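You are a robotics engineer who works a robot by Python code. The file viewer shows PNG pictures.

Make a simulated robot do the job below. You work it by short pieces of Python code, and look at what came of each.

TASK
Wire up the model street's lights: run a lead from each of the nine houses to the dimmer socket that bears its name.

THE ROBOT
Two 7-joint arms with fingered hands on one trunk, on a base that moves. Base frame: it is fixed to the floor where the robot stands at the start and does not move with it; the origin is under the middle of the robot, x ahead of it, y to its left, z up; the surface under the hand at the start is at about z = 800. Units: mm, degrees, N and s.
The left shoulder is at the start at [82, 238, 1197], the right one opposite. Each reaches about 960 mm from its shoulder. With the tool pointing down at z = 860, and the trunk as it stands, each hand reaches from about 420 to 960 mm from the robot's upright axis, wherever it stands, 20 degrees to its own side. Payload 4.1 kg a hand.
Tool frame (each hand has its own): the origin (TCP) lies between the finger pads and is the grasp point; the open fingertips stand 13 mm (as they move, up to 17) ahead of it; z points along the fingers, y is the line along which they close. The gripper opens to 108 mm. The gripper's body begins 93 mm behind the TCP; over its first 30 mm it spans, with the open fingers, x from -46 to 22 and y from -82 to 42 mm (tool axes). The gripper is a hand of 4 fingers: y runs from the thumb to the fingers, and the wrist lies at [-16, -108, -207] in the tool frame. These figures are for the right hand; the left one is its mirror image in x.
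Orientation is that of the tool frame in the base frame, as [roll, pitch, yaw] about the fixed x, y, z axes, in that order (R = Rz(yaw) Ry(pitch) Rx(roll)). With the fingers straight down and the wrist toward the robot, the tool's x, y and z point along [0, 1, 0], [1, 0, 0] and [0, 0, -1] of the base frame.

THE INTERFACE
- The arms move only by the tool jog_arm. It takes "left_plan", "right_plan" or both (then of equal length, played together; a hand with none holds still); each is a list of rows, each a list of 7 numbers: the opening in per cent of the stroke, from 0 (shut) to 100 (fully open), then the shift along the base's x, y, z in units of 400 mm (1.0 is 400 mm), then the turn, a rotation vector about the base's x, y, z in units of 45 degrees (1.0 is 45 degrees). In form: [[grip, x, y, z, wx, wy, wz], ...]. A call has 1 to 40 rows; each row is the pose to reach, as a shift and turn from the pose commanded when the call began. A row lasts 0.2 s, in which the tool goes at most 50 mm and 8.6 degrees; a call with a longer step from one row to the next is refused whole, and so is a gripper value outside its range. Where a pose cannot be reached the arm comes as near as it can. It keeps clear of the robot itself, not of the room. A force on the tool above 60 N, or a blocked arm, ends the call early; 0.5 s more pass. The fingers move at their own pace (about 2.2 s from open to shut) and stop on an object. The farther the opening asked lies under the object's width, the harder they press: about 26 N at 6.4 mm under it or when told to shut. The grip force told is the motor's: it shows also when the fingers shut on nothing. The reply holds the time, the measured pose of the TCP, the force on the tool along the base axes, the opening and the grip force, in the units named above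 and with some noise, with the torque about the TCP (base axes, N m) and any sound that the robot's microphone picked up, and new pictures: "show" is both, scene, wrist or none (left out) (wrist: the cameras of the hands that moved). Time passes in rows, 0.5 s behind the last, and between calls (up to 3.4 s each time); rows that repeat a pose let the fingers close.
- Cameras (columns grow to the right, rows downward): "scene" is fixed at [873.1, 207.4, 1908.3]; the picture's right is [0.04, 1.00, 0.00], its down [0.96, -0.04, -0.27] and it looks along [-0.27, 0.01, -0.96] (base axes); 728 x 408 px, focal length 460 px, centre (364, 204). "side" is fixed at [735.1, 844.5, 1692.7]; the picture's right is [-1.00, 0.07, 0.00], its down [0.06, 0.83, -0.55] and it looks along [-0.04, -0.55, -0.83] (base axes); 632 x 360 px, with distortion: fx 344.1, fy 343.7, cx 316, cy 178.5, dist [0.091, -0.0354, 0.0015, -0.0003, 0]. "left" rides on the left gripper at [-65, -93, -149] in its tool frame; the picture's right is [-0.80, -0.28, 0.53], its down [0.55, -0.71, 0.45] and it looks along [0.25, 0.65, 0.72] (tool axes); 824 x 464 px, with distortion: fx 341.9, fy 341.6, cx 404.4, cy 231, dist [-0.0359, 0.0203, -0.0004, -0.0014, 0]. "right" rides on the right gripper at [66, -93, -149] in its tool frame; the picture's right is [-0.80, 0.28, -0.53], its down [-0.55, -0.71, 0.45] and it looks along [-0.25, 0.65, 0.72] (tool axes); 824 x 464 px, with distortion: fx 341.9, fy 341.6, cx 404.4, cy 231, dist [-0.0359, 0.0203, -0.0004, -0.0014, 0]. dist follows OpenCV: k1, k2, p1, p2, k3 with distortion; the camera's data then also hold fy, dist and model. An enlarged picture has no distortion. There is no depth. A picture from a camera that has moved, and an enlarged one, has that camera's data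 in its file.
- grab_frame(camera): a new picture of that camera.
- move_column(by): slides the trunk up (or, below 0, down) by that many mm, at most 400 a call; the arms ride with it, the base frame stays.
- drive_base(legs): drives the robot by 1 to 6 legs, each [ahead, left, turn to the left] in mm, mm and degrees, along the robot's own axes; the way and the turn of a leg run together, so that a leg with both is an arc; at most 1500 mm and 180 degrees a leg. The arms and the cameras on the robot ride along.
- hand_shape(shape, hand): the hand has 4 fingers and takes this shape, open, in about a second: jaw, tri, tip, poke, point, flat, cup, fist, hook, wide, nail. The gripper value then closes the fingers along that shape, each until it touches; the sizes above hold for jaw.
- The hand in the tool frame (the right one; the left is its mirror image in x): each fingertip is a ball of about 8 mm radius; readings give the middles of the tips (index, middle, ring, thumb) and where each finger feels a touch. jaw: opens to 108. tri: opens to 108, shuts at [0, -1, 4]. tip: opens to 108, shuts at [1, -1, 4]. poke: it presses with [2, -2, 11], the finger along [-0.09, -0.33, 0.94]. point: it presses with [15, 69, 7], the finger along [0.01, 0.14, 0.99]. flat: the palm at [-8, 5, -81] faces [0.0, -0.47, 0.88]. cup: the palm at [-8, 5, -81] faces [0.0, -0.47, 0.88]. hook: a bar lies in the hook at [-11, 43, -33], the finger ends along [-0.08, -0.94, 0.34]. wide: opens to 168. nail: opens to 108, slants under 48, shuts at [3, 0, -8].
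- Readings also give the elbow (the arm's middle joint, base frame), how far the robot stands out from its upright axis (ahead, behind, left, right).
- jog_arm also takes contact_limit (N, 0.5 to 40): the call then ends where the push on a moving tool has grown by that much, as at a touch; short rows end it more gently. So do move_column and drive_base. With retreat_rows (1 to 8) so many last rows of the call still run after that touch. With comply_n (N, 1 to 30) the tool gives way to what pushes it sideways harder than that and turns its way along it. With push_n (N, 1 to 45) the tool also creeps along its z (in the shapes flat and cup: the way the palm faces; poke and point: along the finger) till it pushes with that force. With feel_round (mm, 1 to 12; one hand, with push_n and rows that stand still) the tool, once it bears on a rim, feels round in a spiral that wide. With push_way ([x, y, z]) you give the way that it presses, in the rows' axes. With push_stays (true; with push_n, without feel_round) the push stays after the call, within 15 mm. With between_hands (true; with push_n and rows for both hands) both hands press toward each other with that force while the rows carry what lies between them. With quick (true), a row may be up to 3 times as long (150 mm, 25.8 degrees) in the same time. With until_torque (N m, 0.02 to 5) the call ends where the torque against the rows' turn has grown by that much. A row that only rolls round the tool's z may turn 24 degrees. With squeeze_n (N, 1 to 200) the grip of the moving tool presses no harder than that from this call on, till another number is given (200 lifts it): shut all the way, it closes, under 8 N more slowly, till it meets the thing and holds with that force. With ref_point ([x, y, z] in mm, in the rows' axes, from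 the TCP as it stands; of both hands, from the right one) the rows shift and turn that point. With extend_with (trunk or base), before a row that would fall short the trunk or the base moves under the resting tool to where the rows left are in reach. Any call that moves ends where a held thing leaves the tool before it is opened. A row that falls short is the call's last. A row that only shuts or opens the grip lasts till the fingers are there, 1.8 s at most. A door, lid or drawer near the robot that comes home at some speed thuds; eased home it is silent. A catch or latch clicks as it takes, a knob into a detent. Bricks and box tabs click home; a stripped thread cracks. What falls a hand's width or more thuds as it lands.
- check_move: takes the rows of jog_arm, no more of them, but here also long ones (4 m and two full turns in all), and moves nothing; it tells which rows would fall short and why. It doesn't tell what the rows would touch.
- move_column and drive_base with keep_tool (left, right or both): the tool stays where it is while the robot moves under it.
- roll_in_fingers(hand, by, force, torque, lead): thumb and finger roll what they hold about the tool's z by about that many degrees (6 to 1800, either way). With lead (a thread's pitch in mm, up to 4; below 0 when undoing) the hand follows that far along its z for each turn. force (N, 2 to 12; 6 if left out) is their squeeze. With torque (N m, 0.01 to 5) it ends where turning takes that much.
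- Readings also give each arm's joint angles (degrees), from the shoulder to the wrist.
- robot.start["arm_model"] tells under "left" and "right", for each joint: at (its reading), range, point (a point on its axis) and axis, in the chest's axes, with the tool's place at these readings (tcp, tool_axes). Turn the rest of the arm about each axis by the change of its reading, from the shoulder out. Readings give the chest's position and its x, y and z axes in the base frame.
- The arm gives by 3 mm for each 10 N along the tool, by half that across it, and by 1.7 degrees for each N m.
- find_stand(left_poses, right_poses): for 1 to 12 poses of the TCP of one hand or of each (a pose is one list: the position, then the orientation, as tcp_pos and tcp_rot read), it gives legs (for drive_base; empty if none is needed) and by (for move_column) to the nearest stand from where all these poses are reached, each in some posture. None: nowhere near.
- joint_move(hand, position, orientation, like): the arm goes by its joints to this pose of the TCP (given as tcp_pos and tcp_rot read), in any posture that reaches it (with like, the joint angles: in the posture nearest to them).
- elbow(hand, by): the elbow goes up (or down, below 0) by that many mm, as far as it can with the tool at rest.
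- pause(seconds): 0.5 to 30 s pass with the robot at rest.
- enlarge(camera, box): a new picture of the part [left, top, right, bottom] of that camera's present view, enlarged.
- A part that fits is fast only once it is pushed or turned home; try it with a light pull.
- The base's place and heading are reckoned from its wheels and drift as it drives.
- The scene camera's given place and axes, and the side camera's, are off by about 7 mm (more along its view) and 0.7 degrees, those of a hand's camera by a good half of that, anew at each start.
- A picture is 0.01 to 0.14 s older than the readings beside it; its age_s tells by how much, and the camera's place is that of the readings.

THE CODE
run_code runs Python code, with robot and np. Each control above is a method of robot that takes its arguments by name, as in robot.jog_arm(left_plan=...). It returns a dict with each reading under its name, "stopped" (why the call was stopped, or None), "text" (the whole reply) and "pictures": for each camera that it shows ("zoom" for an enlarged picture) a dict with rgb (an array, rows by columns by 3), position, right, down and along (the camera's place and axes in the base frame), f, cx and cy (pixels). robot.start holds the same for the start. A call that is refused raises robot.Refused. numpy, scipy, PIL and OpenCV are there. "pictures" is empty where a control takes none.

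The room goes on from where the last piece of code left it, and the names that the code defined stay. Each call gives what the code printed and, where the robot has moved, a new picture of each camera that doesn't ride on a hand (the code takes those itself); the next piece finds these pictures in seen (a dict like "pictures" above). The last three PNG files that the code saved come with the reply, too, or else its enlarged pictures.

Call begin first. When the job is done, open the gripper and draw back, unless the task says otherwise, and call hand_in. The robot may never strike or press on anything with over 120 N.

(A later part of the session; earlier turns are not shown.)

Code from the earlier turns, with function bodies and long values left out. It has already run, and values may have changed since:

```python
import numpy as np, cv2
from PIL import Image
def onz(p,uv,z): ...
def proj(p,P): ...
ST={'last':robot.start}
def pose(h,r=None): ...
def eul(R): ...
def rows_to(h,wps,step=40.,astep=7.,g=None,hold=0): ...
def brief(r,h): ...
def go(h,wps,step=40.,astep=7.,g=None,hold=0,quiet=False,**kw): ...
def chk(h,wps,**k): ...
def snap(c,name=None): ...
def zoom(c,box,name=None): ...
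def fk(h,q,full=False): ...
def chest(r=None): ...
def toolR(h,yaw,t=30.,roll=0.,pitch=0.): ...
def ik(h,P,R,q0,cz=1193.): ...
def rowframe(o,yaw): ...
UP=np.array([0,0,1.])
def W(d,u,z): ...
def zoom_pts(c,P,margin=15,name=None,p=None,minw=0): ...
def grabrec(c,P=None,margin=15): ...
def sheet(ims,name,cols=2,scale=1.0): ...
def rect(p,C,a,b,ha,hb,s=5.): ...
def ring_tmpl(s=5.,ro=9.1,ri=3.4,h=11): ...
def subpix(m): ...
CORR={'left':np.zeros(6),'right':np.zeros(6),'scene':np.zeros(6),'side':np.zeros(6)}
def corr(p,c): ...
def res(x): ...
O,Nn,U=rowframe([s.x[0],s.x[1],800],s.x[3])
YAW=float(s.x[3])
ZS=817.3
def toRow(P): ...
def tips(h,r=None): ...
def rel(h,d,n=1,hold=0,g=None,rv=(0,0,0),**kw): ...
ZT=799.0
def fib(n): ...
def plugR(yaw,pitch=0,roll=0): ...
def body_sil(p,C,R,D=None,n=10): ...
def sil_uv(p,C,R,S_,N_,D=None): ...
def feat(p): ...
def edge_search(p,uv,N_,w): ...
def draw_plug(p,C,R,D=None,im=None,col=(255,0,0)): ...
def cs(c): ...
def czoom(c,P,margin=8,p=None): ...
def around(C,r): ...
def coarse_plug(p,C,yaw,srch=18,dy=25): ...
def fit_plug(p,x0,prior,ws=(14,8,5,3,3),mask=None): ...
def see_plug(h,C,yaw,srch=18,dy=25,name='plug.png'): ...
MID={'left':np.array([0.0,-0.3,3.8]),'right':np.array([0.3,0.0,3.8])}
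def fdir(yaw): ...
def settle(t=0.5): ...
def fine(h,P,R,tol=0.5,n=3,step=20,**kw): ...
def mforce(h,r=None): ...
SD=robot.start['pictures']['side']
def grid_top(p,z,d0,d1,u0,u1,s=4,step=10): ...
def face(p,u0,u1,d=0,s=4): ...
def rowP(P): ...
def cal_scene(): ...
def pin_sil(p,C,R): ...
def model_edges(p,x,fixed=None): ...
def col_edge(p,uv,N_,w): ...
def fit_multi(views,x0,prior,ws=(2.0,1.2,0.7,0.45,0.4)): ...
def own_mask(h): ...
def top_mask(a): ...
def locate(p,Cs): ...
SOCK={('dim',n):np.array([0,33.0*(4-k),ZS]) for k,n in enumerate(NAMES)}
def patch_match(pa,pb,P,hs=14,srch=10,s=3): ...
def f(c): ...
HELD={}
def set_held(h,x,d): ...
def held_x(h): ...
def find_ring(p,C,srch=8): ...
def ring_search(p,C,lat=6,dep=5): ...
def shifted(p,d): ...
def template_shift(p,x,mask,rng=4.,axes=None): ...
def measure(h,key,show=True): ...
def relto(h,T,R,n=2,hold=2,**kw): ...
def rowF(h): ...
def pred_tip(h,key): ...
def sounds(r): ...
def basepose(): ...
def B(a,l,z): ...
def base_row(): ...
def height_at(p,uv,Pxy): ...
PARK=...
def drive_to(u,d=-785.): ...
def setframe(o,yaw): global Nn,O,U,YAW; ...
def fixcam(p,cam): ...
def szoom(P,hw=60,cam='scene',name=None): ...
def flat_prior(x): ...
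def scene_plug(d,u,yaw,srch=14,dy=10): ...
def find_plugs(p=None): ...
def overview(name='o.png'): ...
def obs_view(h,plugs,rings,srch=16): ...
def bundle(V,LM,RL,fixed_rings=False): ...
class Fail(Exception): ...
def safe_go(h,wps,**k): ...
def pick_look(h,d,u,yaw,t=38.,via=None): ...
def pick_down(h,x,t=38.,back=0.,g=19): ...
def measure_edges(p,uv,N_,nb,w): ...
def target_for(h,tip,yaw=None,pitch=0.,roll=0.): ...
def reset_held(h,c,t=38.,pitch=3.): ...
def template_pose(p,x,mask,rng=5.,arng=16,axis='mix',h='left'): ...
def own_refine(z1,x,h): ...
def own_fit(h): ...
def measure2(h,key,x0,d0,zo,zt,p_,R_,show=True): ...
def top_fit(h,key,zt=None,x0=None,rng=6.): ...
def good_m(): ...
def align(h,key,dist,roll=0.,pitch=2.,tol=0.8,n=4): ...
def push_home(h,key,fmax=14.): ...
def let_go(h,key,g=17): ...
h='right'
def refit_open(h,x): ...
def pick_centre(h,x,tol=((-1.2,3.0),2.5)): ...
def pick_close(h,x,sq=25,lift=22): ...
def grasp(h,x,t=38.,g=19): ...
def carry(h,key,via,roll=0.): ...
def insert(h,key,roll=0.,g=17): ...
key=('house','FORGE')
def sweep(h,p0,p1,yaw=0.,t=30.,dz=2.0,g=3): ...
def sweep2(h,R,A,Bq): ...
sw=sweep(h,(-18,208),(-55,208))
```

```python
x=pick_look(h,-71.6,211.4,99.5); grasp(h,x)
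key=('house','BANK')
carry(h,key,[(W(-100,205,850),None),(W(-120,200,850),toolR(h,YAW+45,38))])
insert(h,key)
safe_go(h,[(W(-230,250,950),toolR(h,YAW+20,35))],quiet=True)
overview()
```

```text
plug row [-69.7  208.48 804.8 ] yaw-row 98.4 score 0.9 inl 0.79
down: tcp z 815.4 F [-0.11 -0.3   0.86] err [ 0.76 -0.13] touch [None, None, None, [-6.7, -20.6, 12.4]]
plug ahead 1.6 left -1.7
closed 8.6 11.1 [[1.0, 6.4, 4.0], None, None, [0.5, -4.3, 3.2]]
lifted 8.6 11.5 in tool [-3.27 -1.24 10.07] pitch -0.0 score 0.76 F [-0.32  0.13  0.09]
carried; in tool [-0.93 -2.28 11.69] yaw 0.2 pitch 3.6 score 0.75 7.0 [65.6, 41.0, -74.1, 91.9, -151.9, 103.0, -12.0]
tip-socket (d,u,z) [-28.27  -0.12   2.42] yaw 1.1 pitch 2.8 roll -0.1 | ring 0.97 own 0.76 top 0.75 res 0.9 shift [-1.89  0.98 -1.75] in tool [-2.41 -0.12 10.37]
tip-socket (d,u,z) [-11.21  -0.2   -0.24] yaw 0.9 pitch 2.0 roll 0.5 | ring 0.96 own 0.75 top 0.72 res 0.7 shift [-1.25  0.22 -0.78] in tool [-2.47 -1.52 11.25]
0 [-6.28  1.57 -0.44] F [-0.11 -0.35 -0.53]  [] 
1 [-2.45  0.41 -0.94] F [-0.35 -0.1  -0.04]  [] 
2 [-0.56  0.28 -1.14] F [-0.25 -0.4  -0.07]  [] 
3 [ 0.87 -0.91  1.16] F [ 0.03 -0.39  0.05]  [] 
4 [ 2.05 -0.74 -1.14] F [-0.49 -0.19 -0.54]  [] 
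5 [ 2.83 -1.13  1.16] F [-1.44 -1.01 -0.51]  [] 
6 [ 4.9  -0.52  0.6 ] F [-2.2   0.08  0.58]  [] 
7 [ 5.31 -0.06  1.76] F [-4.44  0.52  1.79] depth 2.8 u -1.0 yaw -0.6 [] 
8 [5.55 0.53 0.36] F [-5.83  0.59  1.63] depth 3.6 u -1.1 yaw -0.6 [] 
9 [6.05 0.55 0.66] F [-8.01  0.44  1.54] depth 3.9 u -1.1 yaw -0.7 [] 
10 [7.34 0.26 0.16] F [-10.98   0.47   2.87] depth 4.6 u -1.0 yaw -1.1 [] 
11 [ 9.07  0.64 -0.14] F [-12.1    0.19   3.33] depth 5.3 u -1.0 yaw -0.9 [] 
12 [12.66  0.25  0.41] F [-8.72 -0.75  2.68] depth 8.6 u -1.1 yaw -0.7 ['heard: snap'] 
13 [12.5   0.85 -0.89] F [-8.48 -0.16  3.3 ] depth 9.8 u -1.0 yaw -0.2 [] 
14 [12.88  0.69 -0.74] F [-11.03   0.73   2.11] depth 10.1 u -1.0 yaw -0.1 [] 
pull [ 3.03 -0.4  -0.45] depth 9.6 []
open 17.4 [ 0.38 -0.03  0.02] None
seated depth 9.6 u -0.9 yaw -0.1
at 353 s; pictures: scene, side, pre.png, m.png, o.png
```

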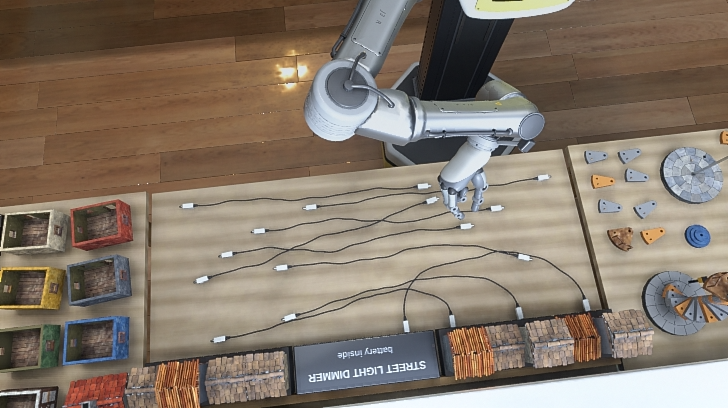

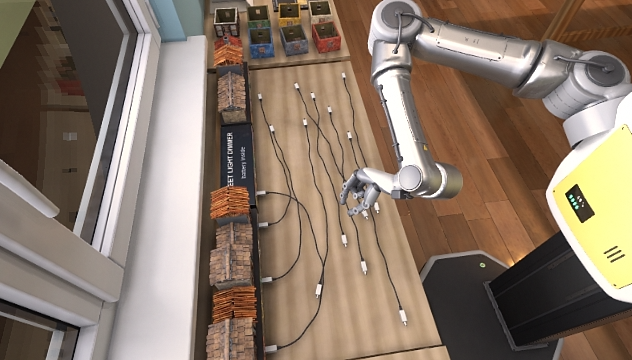

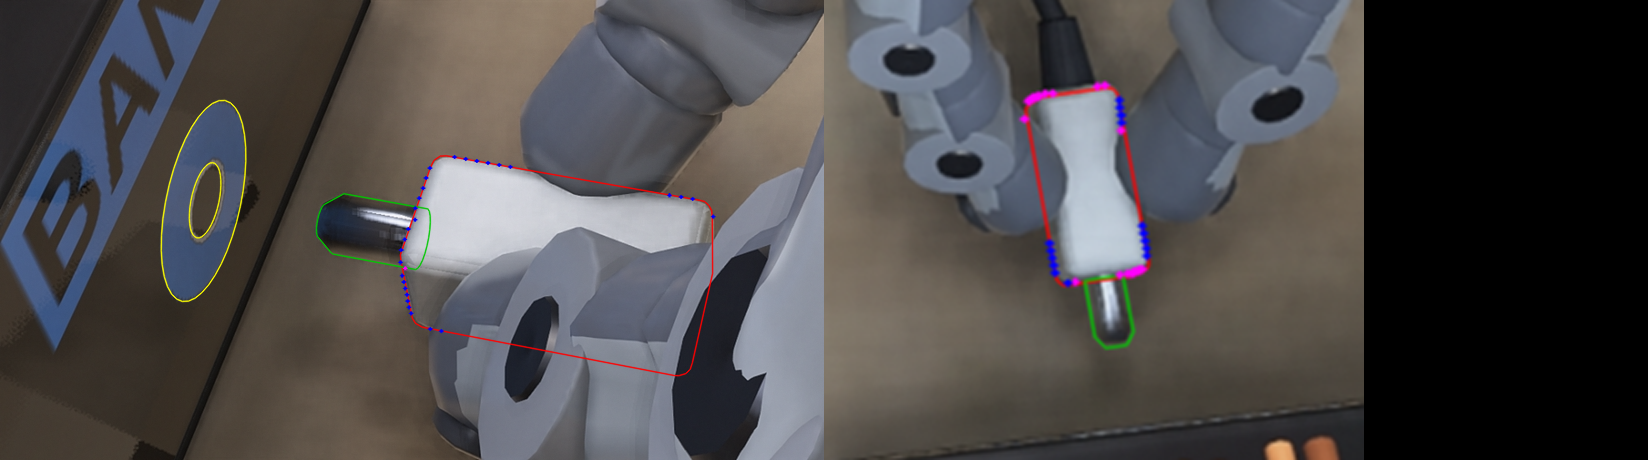

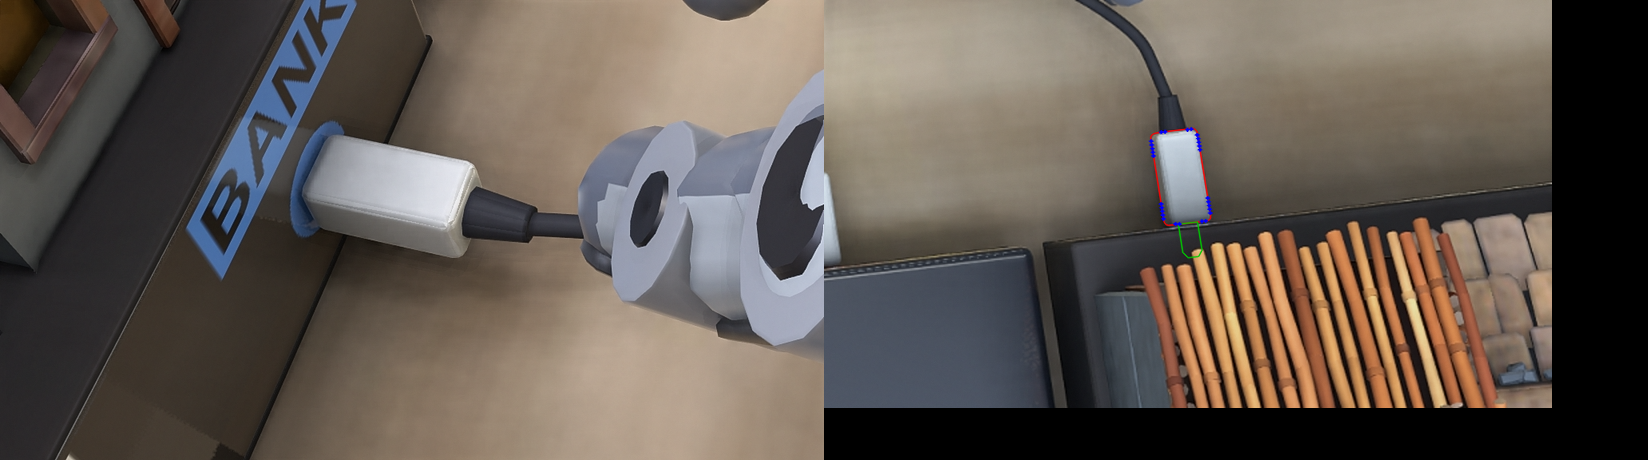

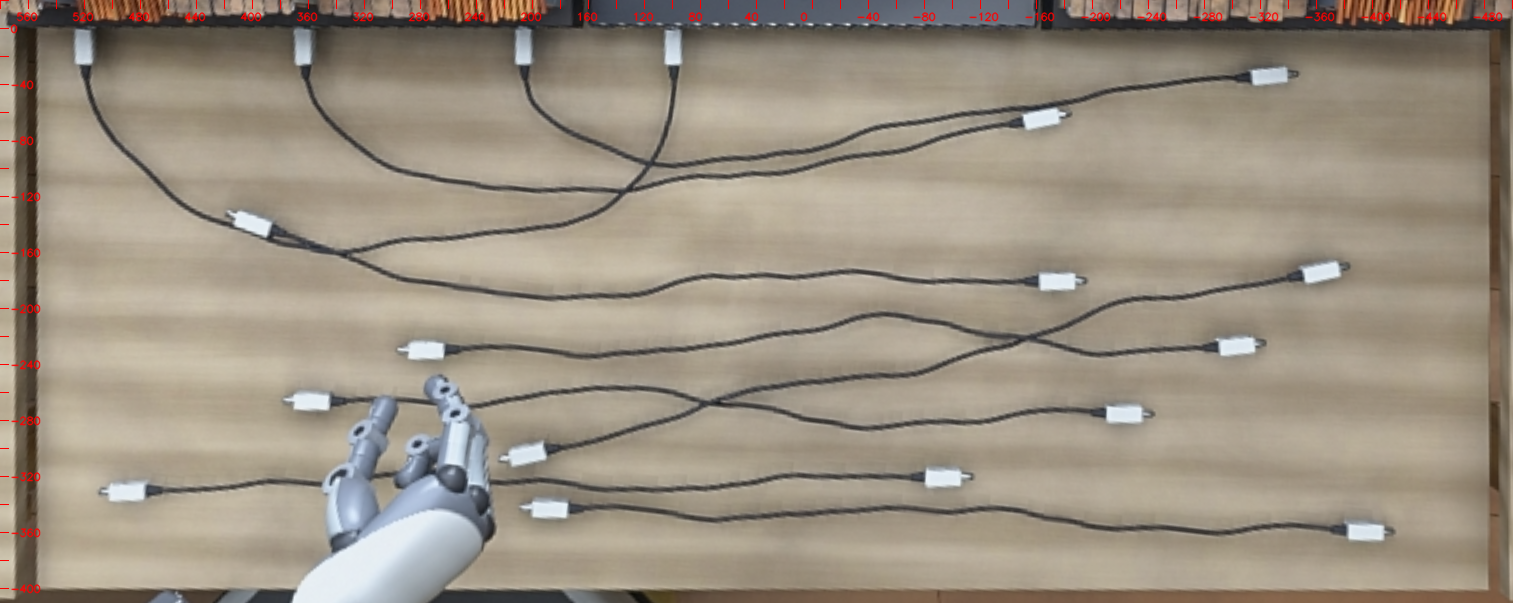

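```python
SOCK['house','JAIL'][1]-=0.75; SOCK['house','MILL'][1]-=0.4
print(toRow(onz(fixcam(SD,'side'),[(522,80),(545,35),(600,30)],0)))
safe_go('right',[PARK['right']()],g=21); print(ST['last']['stands out'],ST['last']['right_joint angles'])
r=drive_to(0)
snap('right','right.png')
```

```text
[[-1838.07 -1102.11     0.  ]
 [-2250.15 -1567.17     0.  ]
 [-2688.98 -1552.86     0.  ]]
[355s] right pos [ 486.9  233.8 1190.3] rot [-180.   -14.8   33.8] F [ 0.4 -0.8 -0.4] open 20.6 gf 0.1 stopped: None
[428.0, 289.0, 672.0, 671.0] [108.2, 107.9, -73.2, 136.2, -92.7, 101.0, -68.5]
base (array([-782.18,   -2.96]), -0.4799952506788543) None
at 358 s; pictures: scene, side, right.png
```

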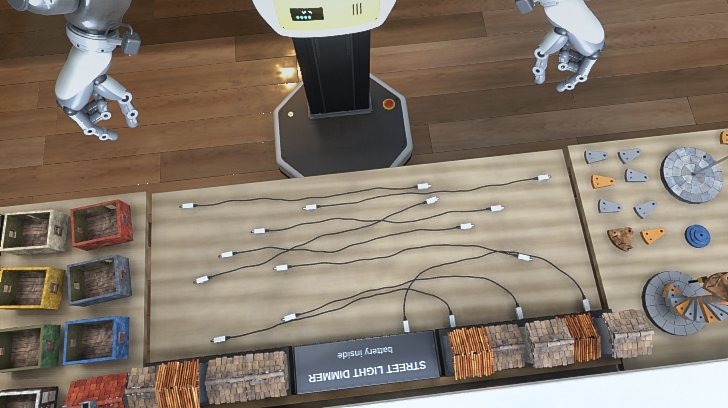

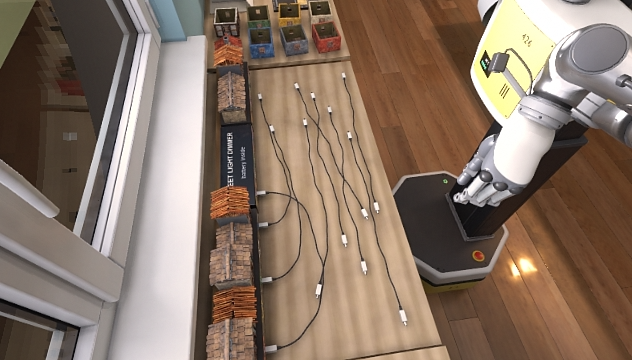

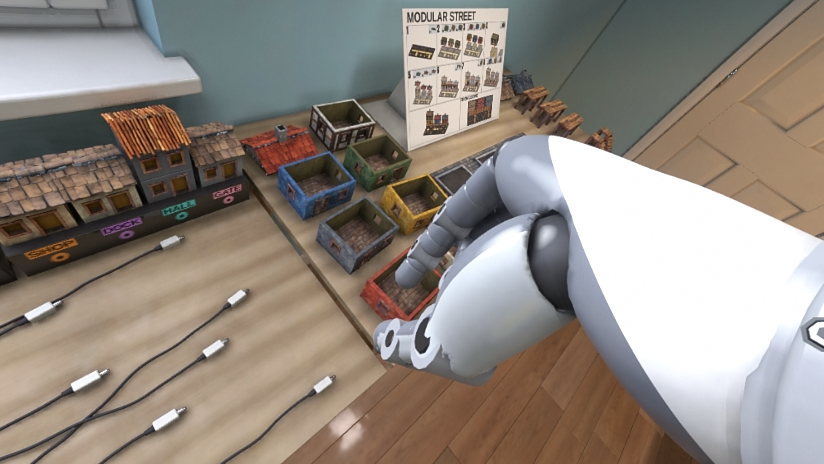

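```python
r=drive_to(-350)
LM=[scene_plug(*a)[0] for a in [(-34,-326,-86),(-64,-164,-79),(-174,-362,-79),(-180,-175,-90),(-227,-302,-87),(-275,-222,-92)]]
print(np.array(LM))
HR=['SHOP','DOCK','HALL','GATE']
RR=[np.array([0,-204-77.4*i,ZS]) for i in range(4)]+[SOCK['dim',n] for n in ('DOCK','BANK','GATE')]
V=[]
for v in [(W(-260,-120,1020),toolR('left',YAW-50,25)),(W(-170,-230,920),toolR('left',YAW-60,25)),(W(-150,-60,920),toolR('left',YAW-75,20)),(W(-200,-300,900),toolR('left',YAW-20,40)),(W(-190,-110,900),toolR('left',YAW-25,40))]:
    t=chk('left',[v])
    if not t.startswith('every'): print(t); continue
    go('left',[v],g=21); V.append(obs_view('left',LM,RR))
    for o in V[-1]: print(o[0],o[1],(toRow(o[4])[:2]-LM[o[1]][:2]) if o[0]=='plug' else toRow(o[4])-RR[o[1]])
(fr,us,dz,cv),f_,s_=bundle(V,LM,RR)
print('frame',fr,'u',[round(RR[i][1]+us[i],2) for i in range(7)],'d,z',dz); print(cv)
sheet([o[2] for o in V[1] if o[0]=='ring'][:4],'sheet.png',scale=0.5)
```

```text
base (array([-785.73, -353.83]), -0.5799952506788544) None
[[ -33.42 -324.79  -86.38]
 [ -63.61 -162.74  -79.26]
 [-172.96 -361.82  -78.92]
 [-179.61 -173.76  -89.8 ]
 [-225.72 -301.51  -85.19]
 [-274.17 -221.56  -91.15]]
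[363s] left pos [ 625.5   62.8 1019.5] rot [180.   25.  134.1] F [0.  0.3 0.1] open 23.3 gf 0.2 stopped: None
plug 0 [  1.82 -13.88]
plug 1 [  2.29 -12.41]
plug 2 [  0.66 -13.51]
plug 3 [  1.47 -11.57]
plug 4 [  0.56 -12.85]
ring 0 [ -0.   -11.41   2.62]
ring 1 [ -0.   -11.76   2.  ]
ring 2 [ -0.   -12.36   1.41]
ring 3 [ -0.   -13.18   0.77]
ring 4 [ -0.   -12.07   3.97]
ring 5 [ -0.   -12.39   4.34]
ring 6 [  0.   -12.76   4.65]
[365s] left pos [717.5 -39.4 921.7] rot [179.6  24.6 123.7] F [-1.2  0.3  0.5] open 23.3 gf 0.0 stopped: None
plug 0 [  1.29 -13.64]
plug 2 [  0.34 -13.26]
ring 0 [ -0.   -11.88   1.51]
ring 1 [ -0.   -12.08   1.22]
ring 2 [  0.   -12.56   0.84]
ring 3 [  0.   -13.2    0.56]
ring 4 [  0.   -13.01   2.66]
[368s] left pos [725.3 134.2 921.2] rot [179.9  20.2 108.9] F [-0.6 -0.3 -0.6] open 23.3 gf 0.0 stopped: None
plug 0 [  2.56 -14.68]
plug 1 [  2.68 -12.67]
plug 3 [  1.3  -12.25]
ring 0 [  0.   -10.45   3.68]
ring 1 [ -0.   -10.87   3.1 ]
ring 2 [  0.   -11.7    2.52]
ring 4 [  0.   -10.81   4.93]
ring 5 [ -0.   -11.12   5.24]
ring 6 [  0.   -11.48   5.48]
[371s] left pos [ 695.5 -111.2  899. ] rot [-179.8   40.1  163.7] F [-0.1  0.2 -0.4] open 23.3 gf 0.1 stopped: None
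plug 0 [  1.33 -13.1 ]
plug 1 [  1.47 -12.21]
plug 2 [  0.02 -12.87]
plug 4 [ -0.06 -12.18]
plug 5 [  0.01 -11.52]
ring 0 [ -0.   -12.2    1.56]
ring 1 [ -0.   -12.34   1.15]
ring 2 [  0.   -12.77   0.8 ]
ring 3 [  0.   -13.48   0.44]
ring 4 [  0.   -13.62   2.43]
ring 5 [  0.   -14.     2.65]
ring 6 [  0.   -14.     2.78]
[373s] left pos [692.5  82.7 900.1] rot [179.9  40.  159. ] F [-0.8 -0.2 -0.3] open 23.3 gf 0.2 stopped: None
plug 1 [  2.78 -11.47]
plug 3 [  1.39 -10.79]
ring 0 [ -0.   -10.25   3.19]
ring 1 [ -0.   -10.61   2.86]
ring 4 [  0.   -10.94   4.15]
ring 5 [ -0.   -11.27   4.3 ]
ring 6 [  0.   -11.61   4.48]
frame [  2.02 -13.45  -0.32] u [np.float64(-202.27), np.float64(-279.97), np.float64(-357.75), np.float64(-435.56), np.float64(-130.85), np.float64(-98.02), np.float64(-65.13)] d,z [ 0.04 -0.08]
[[-0.48  1.79  2.13 -0.1   0.14 -0.12]
 [-0.31  0.96  0.56 -0.05  0.05  0.02]
 [ 1.08  1.22  2.64 -0.24  0.19 -0.11]
 [-0.38  0.39  1.06 -0.1  -0.03 -0.01]
 [ 1.01  1.91  1.23 -0.25 -0.12  0.01]]
at 374 s; pictures: scene, side, sheet.png
```

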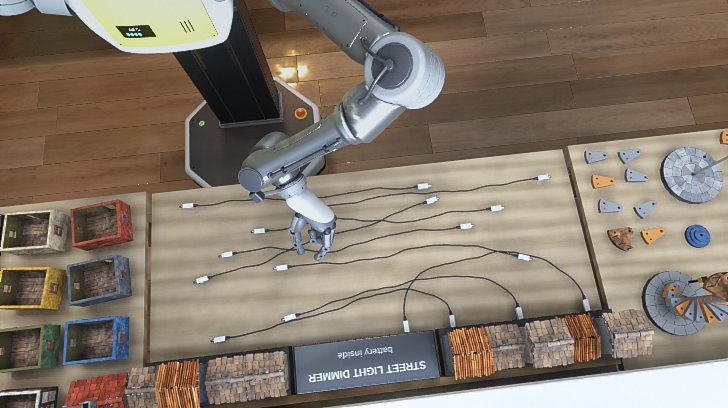

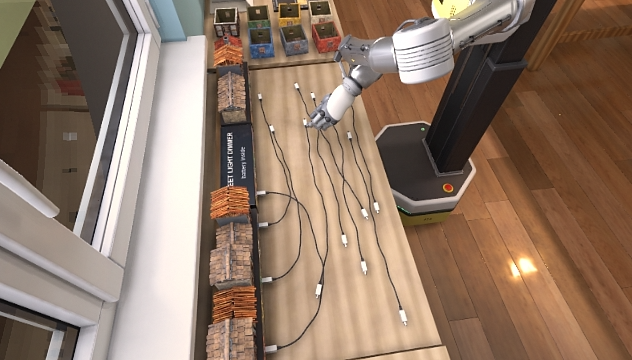

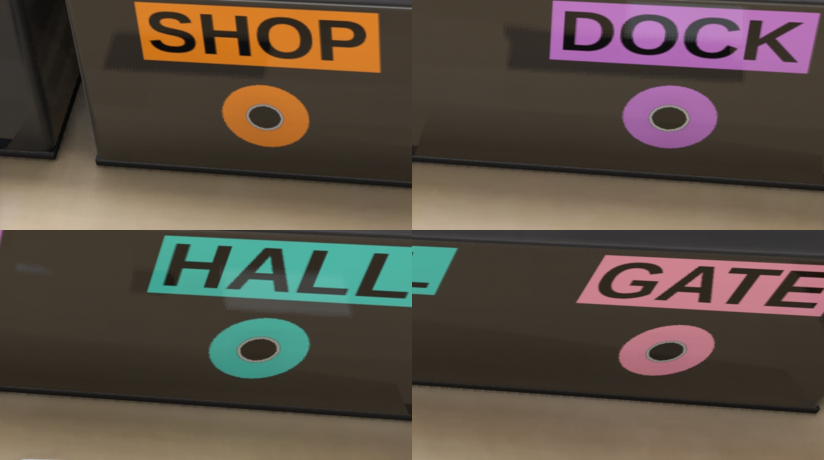

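```python
setframe(O+np.r_[fr[:2],0]+U*1.0,YAW+fr[2])
for n,u_ in zip(HR,[-203.5,-281.1,-358.7,-436.4]): SOCK['house',n]=np.array([0,u_,ZS])
CORR['left']=CORR['left']+np.array([0.1,1.0,1.4,-0.12,0,0])
USED={('dim','INN'),('house','INN'),('house','FORGE'),('house','BANK')}
def reloc(h):
    """correct the frame from the free rings in the wrist camera's view"""
    settle(); p=cs(h); H,Wd=p['rgb'].shape[:2]; c=[]
    for k,a in SOCK.items():
        P=rowP(a)
        if k in USED or (P-p['position'])@p['along']<60: continue
        uv=proj(p,P)[0]
        if 40<uv[0]<Wd-40 and 30<uv[1]<H-30 and np.linalg.norm(P-p['position'])<520: c.append(a)
    V=[obs_view(h,[],c)]
    e=np.array([toRow(o[4])-c[o[1]] for o in V[0]])
    if len(e)<2: raise Fail('too few rings: %d of %d'%(len(e),len(c)))
    med=np.median(e,0); V=[[o for o,ee in zip(V[0],e) if np.linalg.norm(ee-med)<6]]
    (fr,us,dz,cv),_,_=bundle(V,[],c,True)
    us_=[c[o[1]][1] for o in V[0]]; m=W(0,np.mean(us_),800); o,n,u=rowframe(O+np.r_[fr[:2],0],YAW+fr[2]); sh=o+u*np.mean(us_)-m
    print('reloc',len(V[0]),'rings; shift d,u',round(sh@Nn,1),round(sh@U,1),'yaw',round(fr[2],2)); setframe(o,YAW+fr[2])
h='left'
a,q=scene_plug(-63.6,-162.7,-79); print(a)
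f=np.array([np.cos(np.radians(a[2])),np.sin(np.radians(a[2]))]); l=np.array([-f[1],f[0]])
sw=sweep(h,a[:2]+l*19,a[:2]-l*20,yaw=0,dz=4.5)
zoom('scene',[220,260,360,360],'zs.png')
```

```text
[ -63.62 -162.69  -79.24]
at 377 s; pictures: scene, side, zs.png
```

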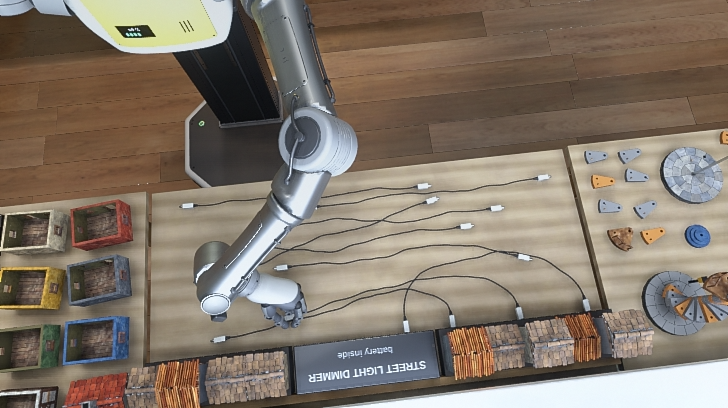

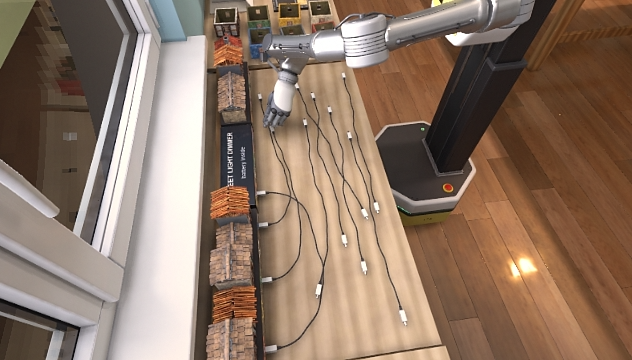

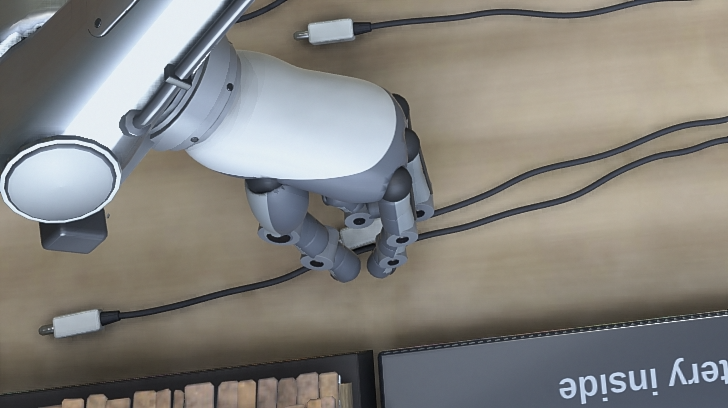

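```python
sweep2(h,*sw)
safe_go(h,[(W(-190,-60,910),toolR(h,YAW-40,35))],quiet=True,g=21)
for a in find_plugs(): print(a)
overview()
```

```text
down [ -46.81 -159.24  816.7 ] [ 0.39  0.28 -0.46] None
swept [ -85.79 -167.53  818.2 ] [-1.19  0.17 -0.4 ] None
[-14.16  98.81   1.71]
[ -34.43 -325.31  -84.33]
[ -97.64 -164.74  -95.4 ]
[-138.48  398.4    69.4 ]
[-173.72 -362.21  -79.38]
[-180.26 -175.08  -90.2 ]
[-216.08  -20.01  -20.19]
[-226.7  -302.17  -86.42]
[-229.26  275.35   90.22]
[-265.06  357.08   90.09]
[-275.17 -222.41  -92.13]
[-303.46  203.03  102.52]
[-320.17  -94.2    90.89]
[-330.03  487.35   93.68]
[-341.71  187.88   89.96]
[-358.49 -393.28  -91.74]
[-375.95 -117.29   82.3 ]
[-396.23  -65.86  -83.89]
at 384 s; pictures: scene, side, o.png
```

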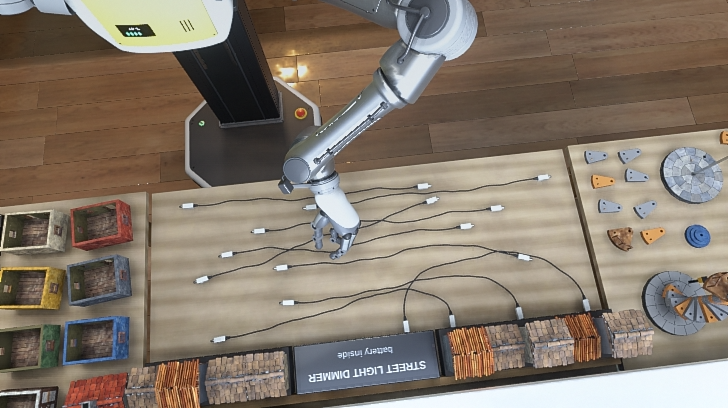

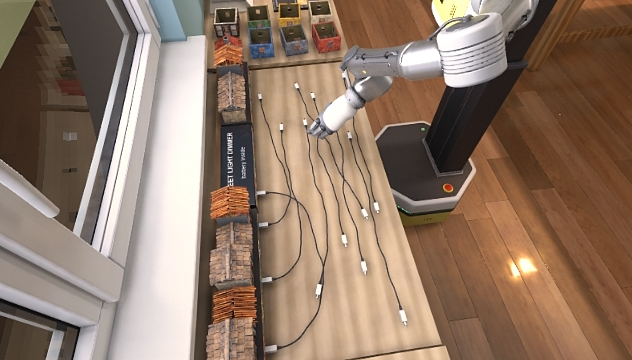

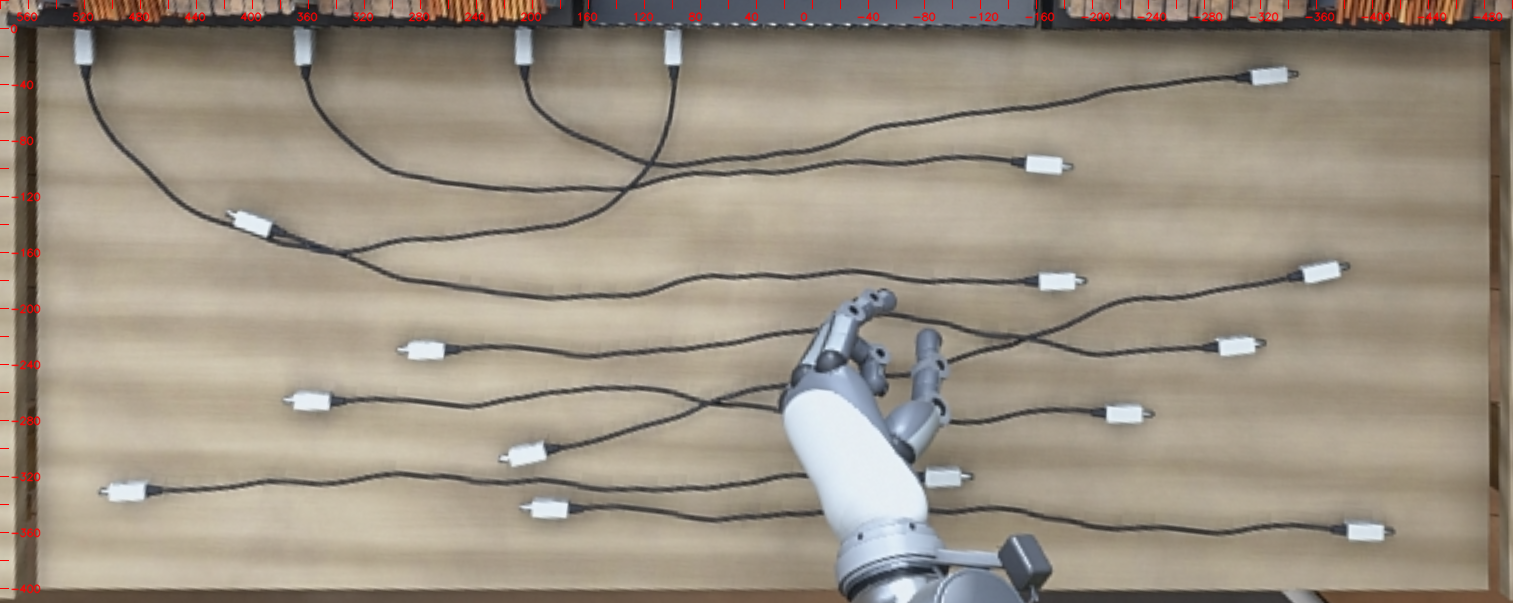

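```python
x=pick_look(h,-97.6,-164.7,-95); grasp(h,x)
key=('dim','FORGE')
carry(h,key,[(W(-110,-160,850),None),(W(-150,-90,855),toolR(h,YAW-50,38)),(W(-145,-45,850),toolR(h,YAW-15,38))])
insert(h,key); USED.add(key)
safe_go(h,[(W(-230,-100,950),toolR(h,YAW-20,35))],quiet=True)
overview()
```

```text
plug row [ -96.59 -164.79  804.8 ] yaw-row -94.8 score 0.91 inl 0.82
down: tcp z 814.1 F [-1.13  0.67  3.09] err [-0.48  0.01] touch [None, None, None, [7.3, -21.2, 12.9]]
plug ahead 0.6 left -0.5
closed 8.7 11.1 [[-2.0, 6.4, 3.8], None, None, [-0.7, -5.1, 3.1]]
lifted 8.7 11.0 in tool [1.41 1.5  8.75] pitch 1.7 score 0.64 F [-0.14  0.02  0.23]
carried; in tool [1.24 1.34 8.88] yaw -0.8 pitch 1.0 score 0.56 8.6 [62.5, 51.6, -72.7, 93.6, -150.7, 95.8, -16.6]
tip-socket (d,u,z) [-27.21  -0.77   1.95] yaw -0.3 pitch 2.6 roll -0.9 | ring 0.96 own 0.55 top 0.86 res 0.2 shift [-1.4  -0.85 -1.07] in tool [1.62 1.5  8.82]
tip-socket (d,u,z) [-10.85   0.44  -0.16] yaw -0.5 pitch 2.6 roll -1.2 | ring 0.93 own 0.55 top 0.88 res 0.1 shift [-1.19  0.75 -1.  ] in tool [2.46 0.18 9.66]
0 [-6.14  0.45 -0.96] F [-0.08  0.05 -0.01]  [] 
1 [-1.92 -0.92  1.94] F [ 0.04  0.22 -0.04]  [] 
2 [ 0.02  1.17 -0.26] F [-0.16 -0.22 -0.3 ]  [] 
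3 [-0.11  0.82  0.04] F [-0.08  0.42 -0.35]  [] 
4 [ 1.83 -0.2  -0.76] F [-0.78  0.59 -0.28]  [] 
5 [ 4.01 -0.54 -0.86] F [-2.66  0.27  0.28]  [] 
6 [ 5.01 -0.7  -0.76] F [-3.66  1.    1.16] depth 3.0 u 0.5 yaw 2.3 [] 
7 [ 4.89 -0.7  -0.71] F [-5.6   0.13  1.16] depth 4.3 u 0.6 yaw 1.9 [] 
8 [ 5.57  0.56 -0.61] F [-7.86  0.23  1.3 ] depth 4.6 u 0.5 yaw 2.0 [] 
9 [ 7.79 -0.78 -1.71] F [-9.85  1.01  2.25] depth 5.5 u 0.5 yaw 2.1 [] 
10 [ 9.2  -0.97 -1.46] F [-7.93 -0.45  2.67] depth 8.0 u 0.6 yaw 1.5 ['heard: snap'] 
11 [12.7   0.47 -0.56] F [-8.2   0.11  2.92] depth 9.1 u 0.5 yaw 1.3 [] 
12 [13.    0.5  -0.46] F [-10.93   0.56   3.88] depth 9.3 u 0.5 yaw 1.3 [] 
pull [ 1.51 -0.02  1.98] depth 9.2 []
open 19.2 [-0.25  0.48 -0.06] None
seated depth 9.0 u 0.1 yaw 0.4
at 434 s; pictures: scene, side, pre.png, m.png, o.png
```

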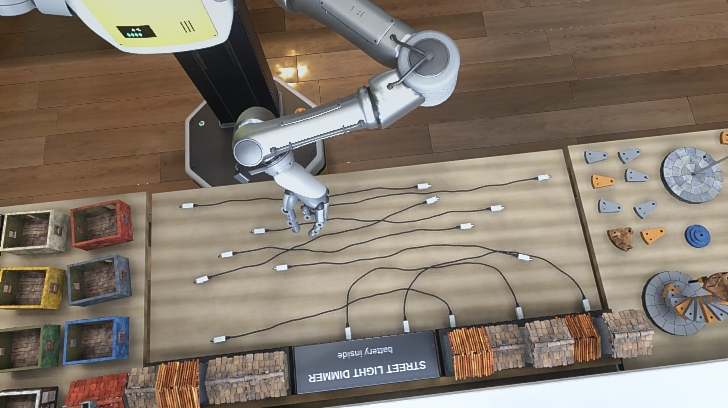

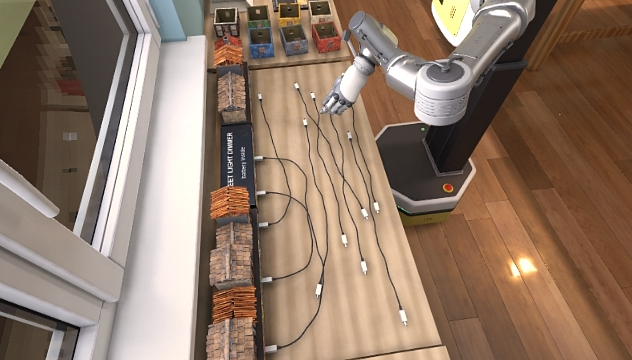

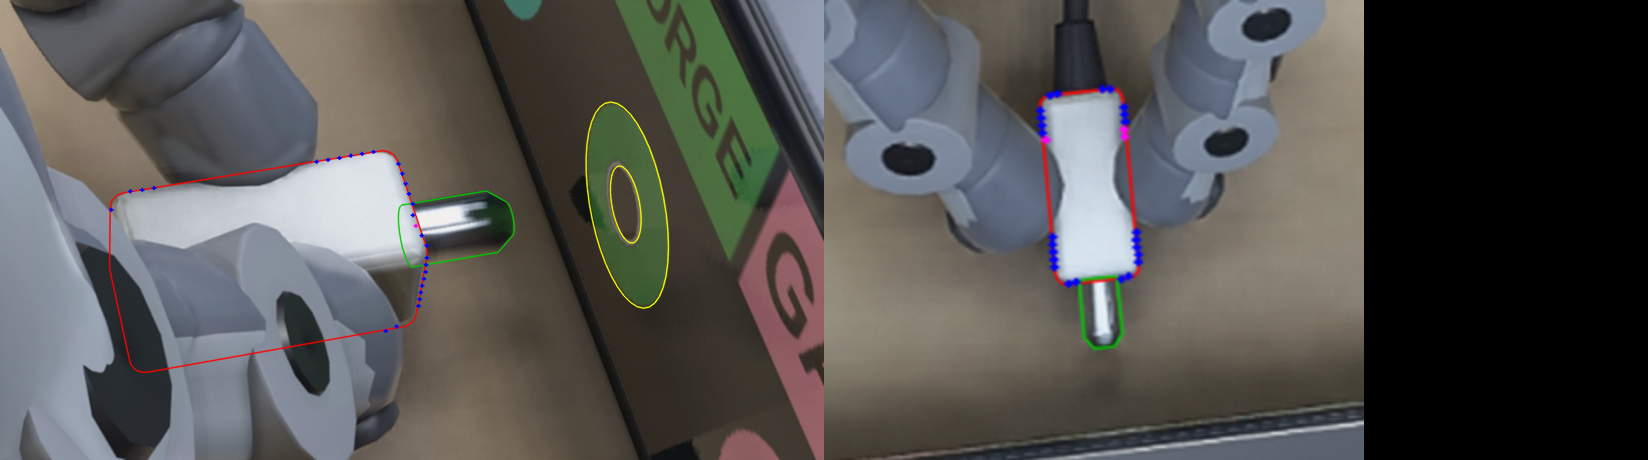

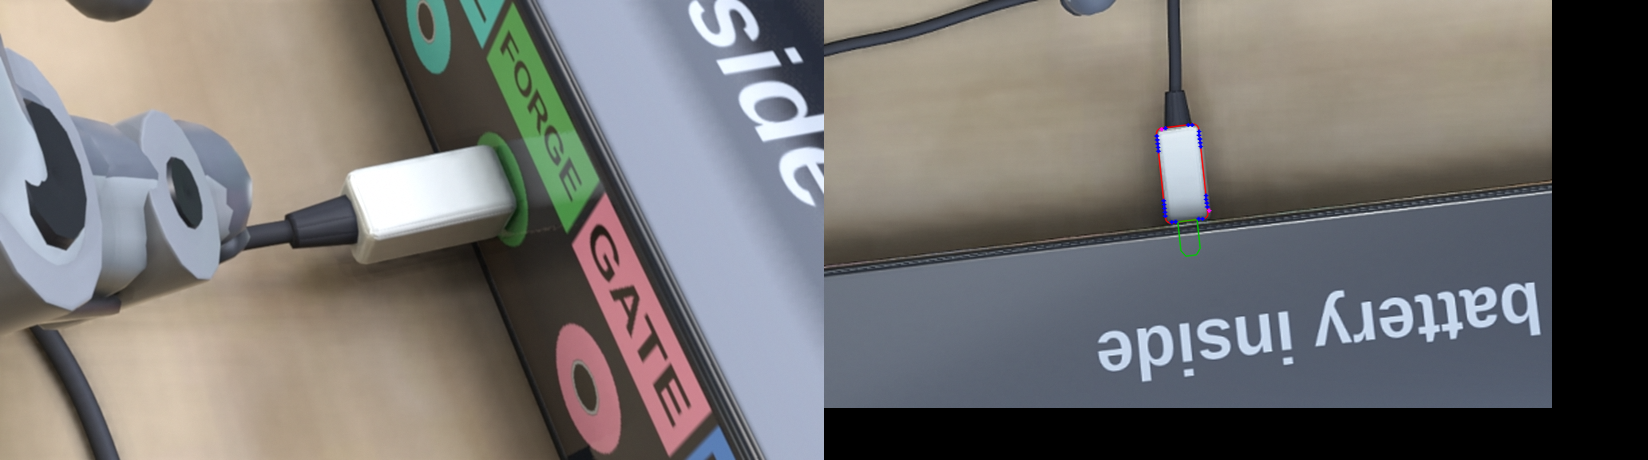

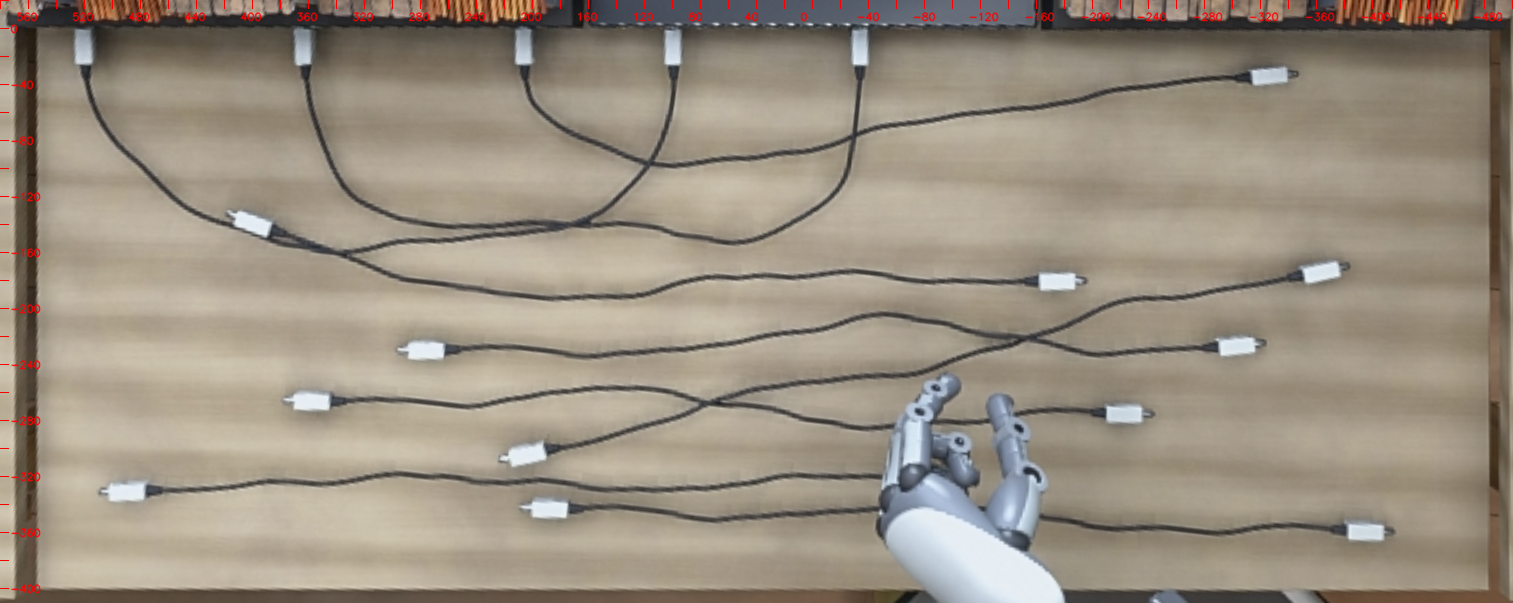

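```python
r=drive_to(-450); reloc(h)
a,q=scene_plug(-33.4,-324.8,-86); print(a)
sw=sweep(h,(-15.5,-319),(-62,-319),yaw=0,dz=2.0)
zoom('scene',[150,280,290,380],'zs.png')
```

```text
base (array([-783.21, -450.83]), -0.45559553616447035) None
reloc 7 rings; shift d,u 0.7 -0.2 yaw -0.17
[ -33.44 -324.78  -86.24]
at 440 s; pictures: scene, side, zs.png
```

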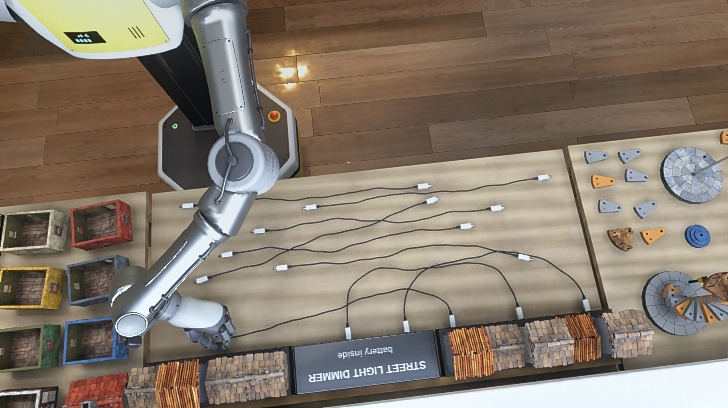

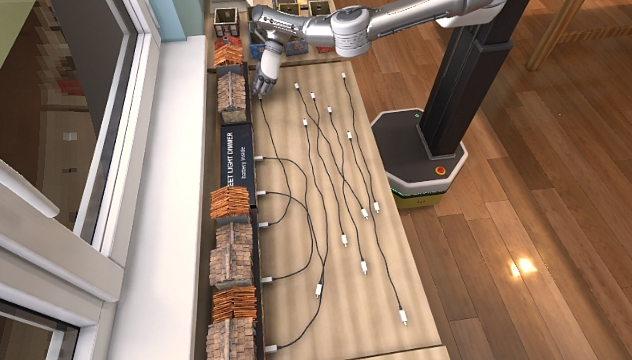

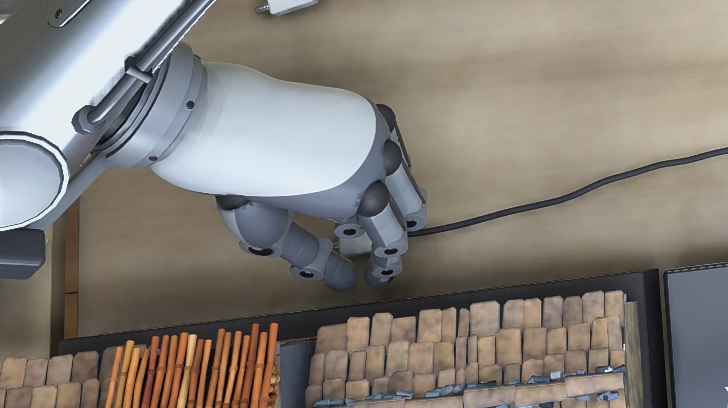

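```python
sweep2(h,*sw)
safe_go(h,[(W(-190,-220,910),toolR(h,YAW-40,35))],quiet=True,g=21)
pl=[a for a in find_plugs() if a[0]>-130 and a[1]<-200]; print(pl)
overview()
```

```text
down [ -19.53 -319.05  815.9 ] [ 0.42 -0.37 -0.23] None
swept [ -65.36 -319.95  817.6 ] [0.81 0.15 0.9 ] None
[array([ -79.  , -324.01, -104.81])]
at 447 s; pictures: scene, side, o.png
```

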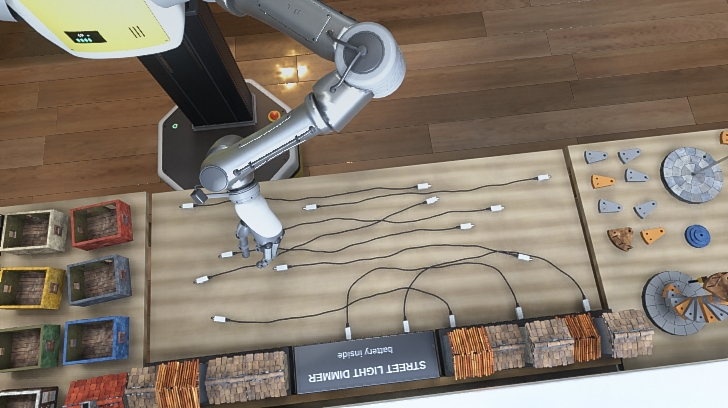

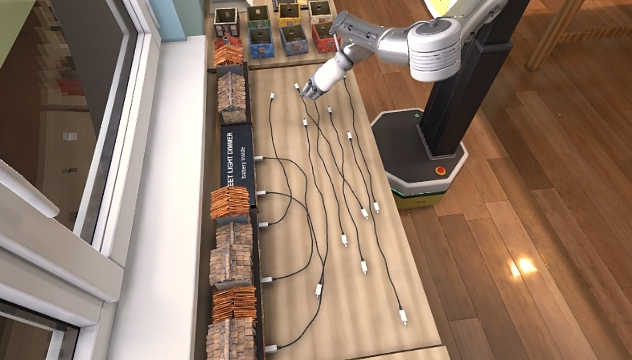

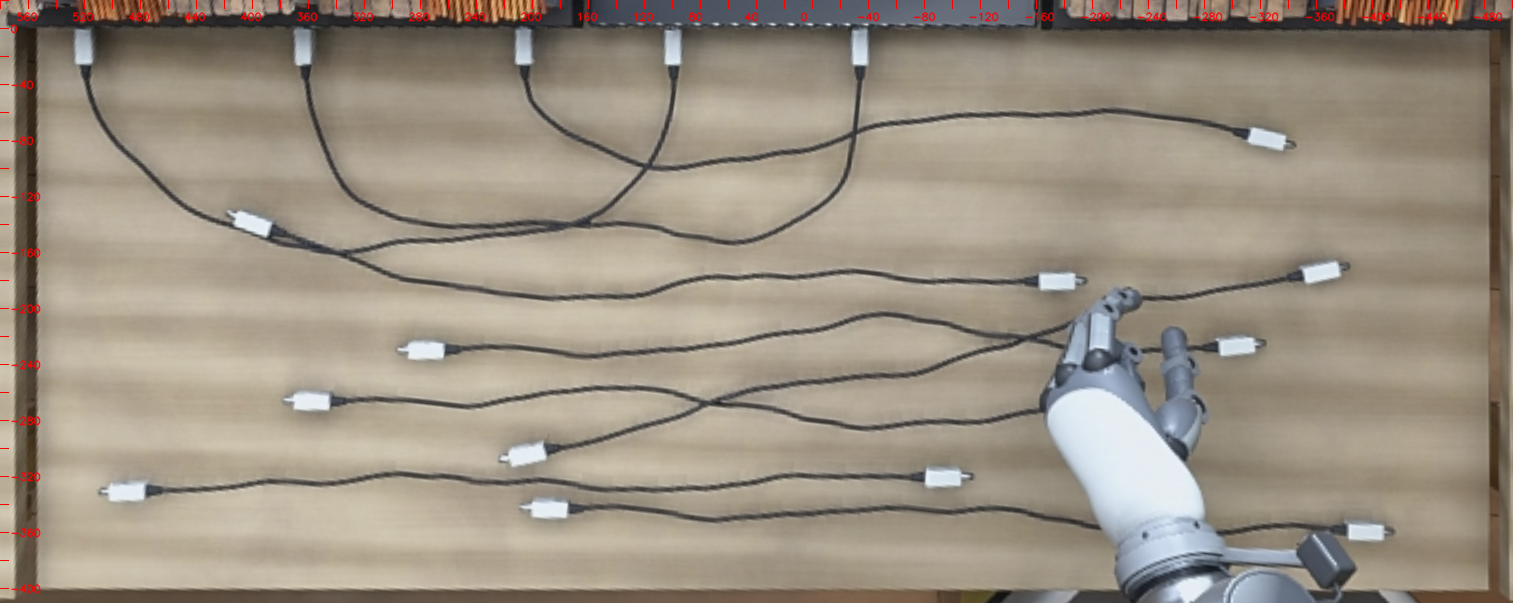

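```python
x=pick_look(h,-79,-324,-99); grasp(h,x)
key=('dim','BANK')
carry(h,key,[(W(-105,-315,855),None),(W(-170,-220,865),toolR(h,YAW-55,38)),(W(-185,-120,865),toolR(h,YAW-10,38))])
insert(h,key); USED.add(key)
safe_go(h,[(W(-330,-200,980),toolR(h,YAW-30,30))],quiet=True)
overview()
```

```text
plug row [ -77.39 -324.98  804.8 ] yaw-row -103.3 score 0.93 inl 0.88
down: tcp z 814.0 F [-0.16  0.21  1.23] err [-0.08 -0.79] touch [None, None, None, [6.7, -20.1, 12.1]]
plug ahead 2.8 left 0.0
closed 7.3 24.9 [[-0.6, 7.6, 3.2], None, None, [-0.8, -5.0, 2.3]]
lifted 0.0 25.4 in tool [5.65 0.95 8.32] pitch -12.7 score 0.22 F [-0.29 -0.02 -0.3 ]
Traceback (most recent call last):
  File "code63", line 2, in <module>
    x=pick_look(h,-79,-324,-99); grasp(h,x)
                                 ~~~~~^^^^^
  File "code51", line 29, in grasp
    pick_down(h,x,t,back=0.8,g=g); x=pick_centre(h,x); pick_close(h,x)
                                                       ~~~~~~~~~~^^^^^
  File "code51", line 27, in pick_close
    if ST['own']<0.5 or not 4<r[h+'_opening']<13: raise Fail('grasp doubtful')
                                                  ^^^^^^^^^^^^^^^^^^^^^^^^^^^^
Fail: grasp doubtful
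at 461 s; pictures: scene, side, plug.png, plug2.png
```

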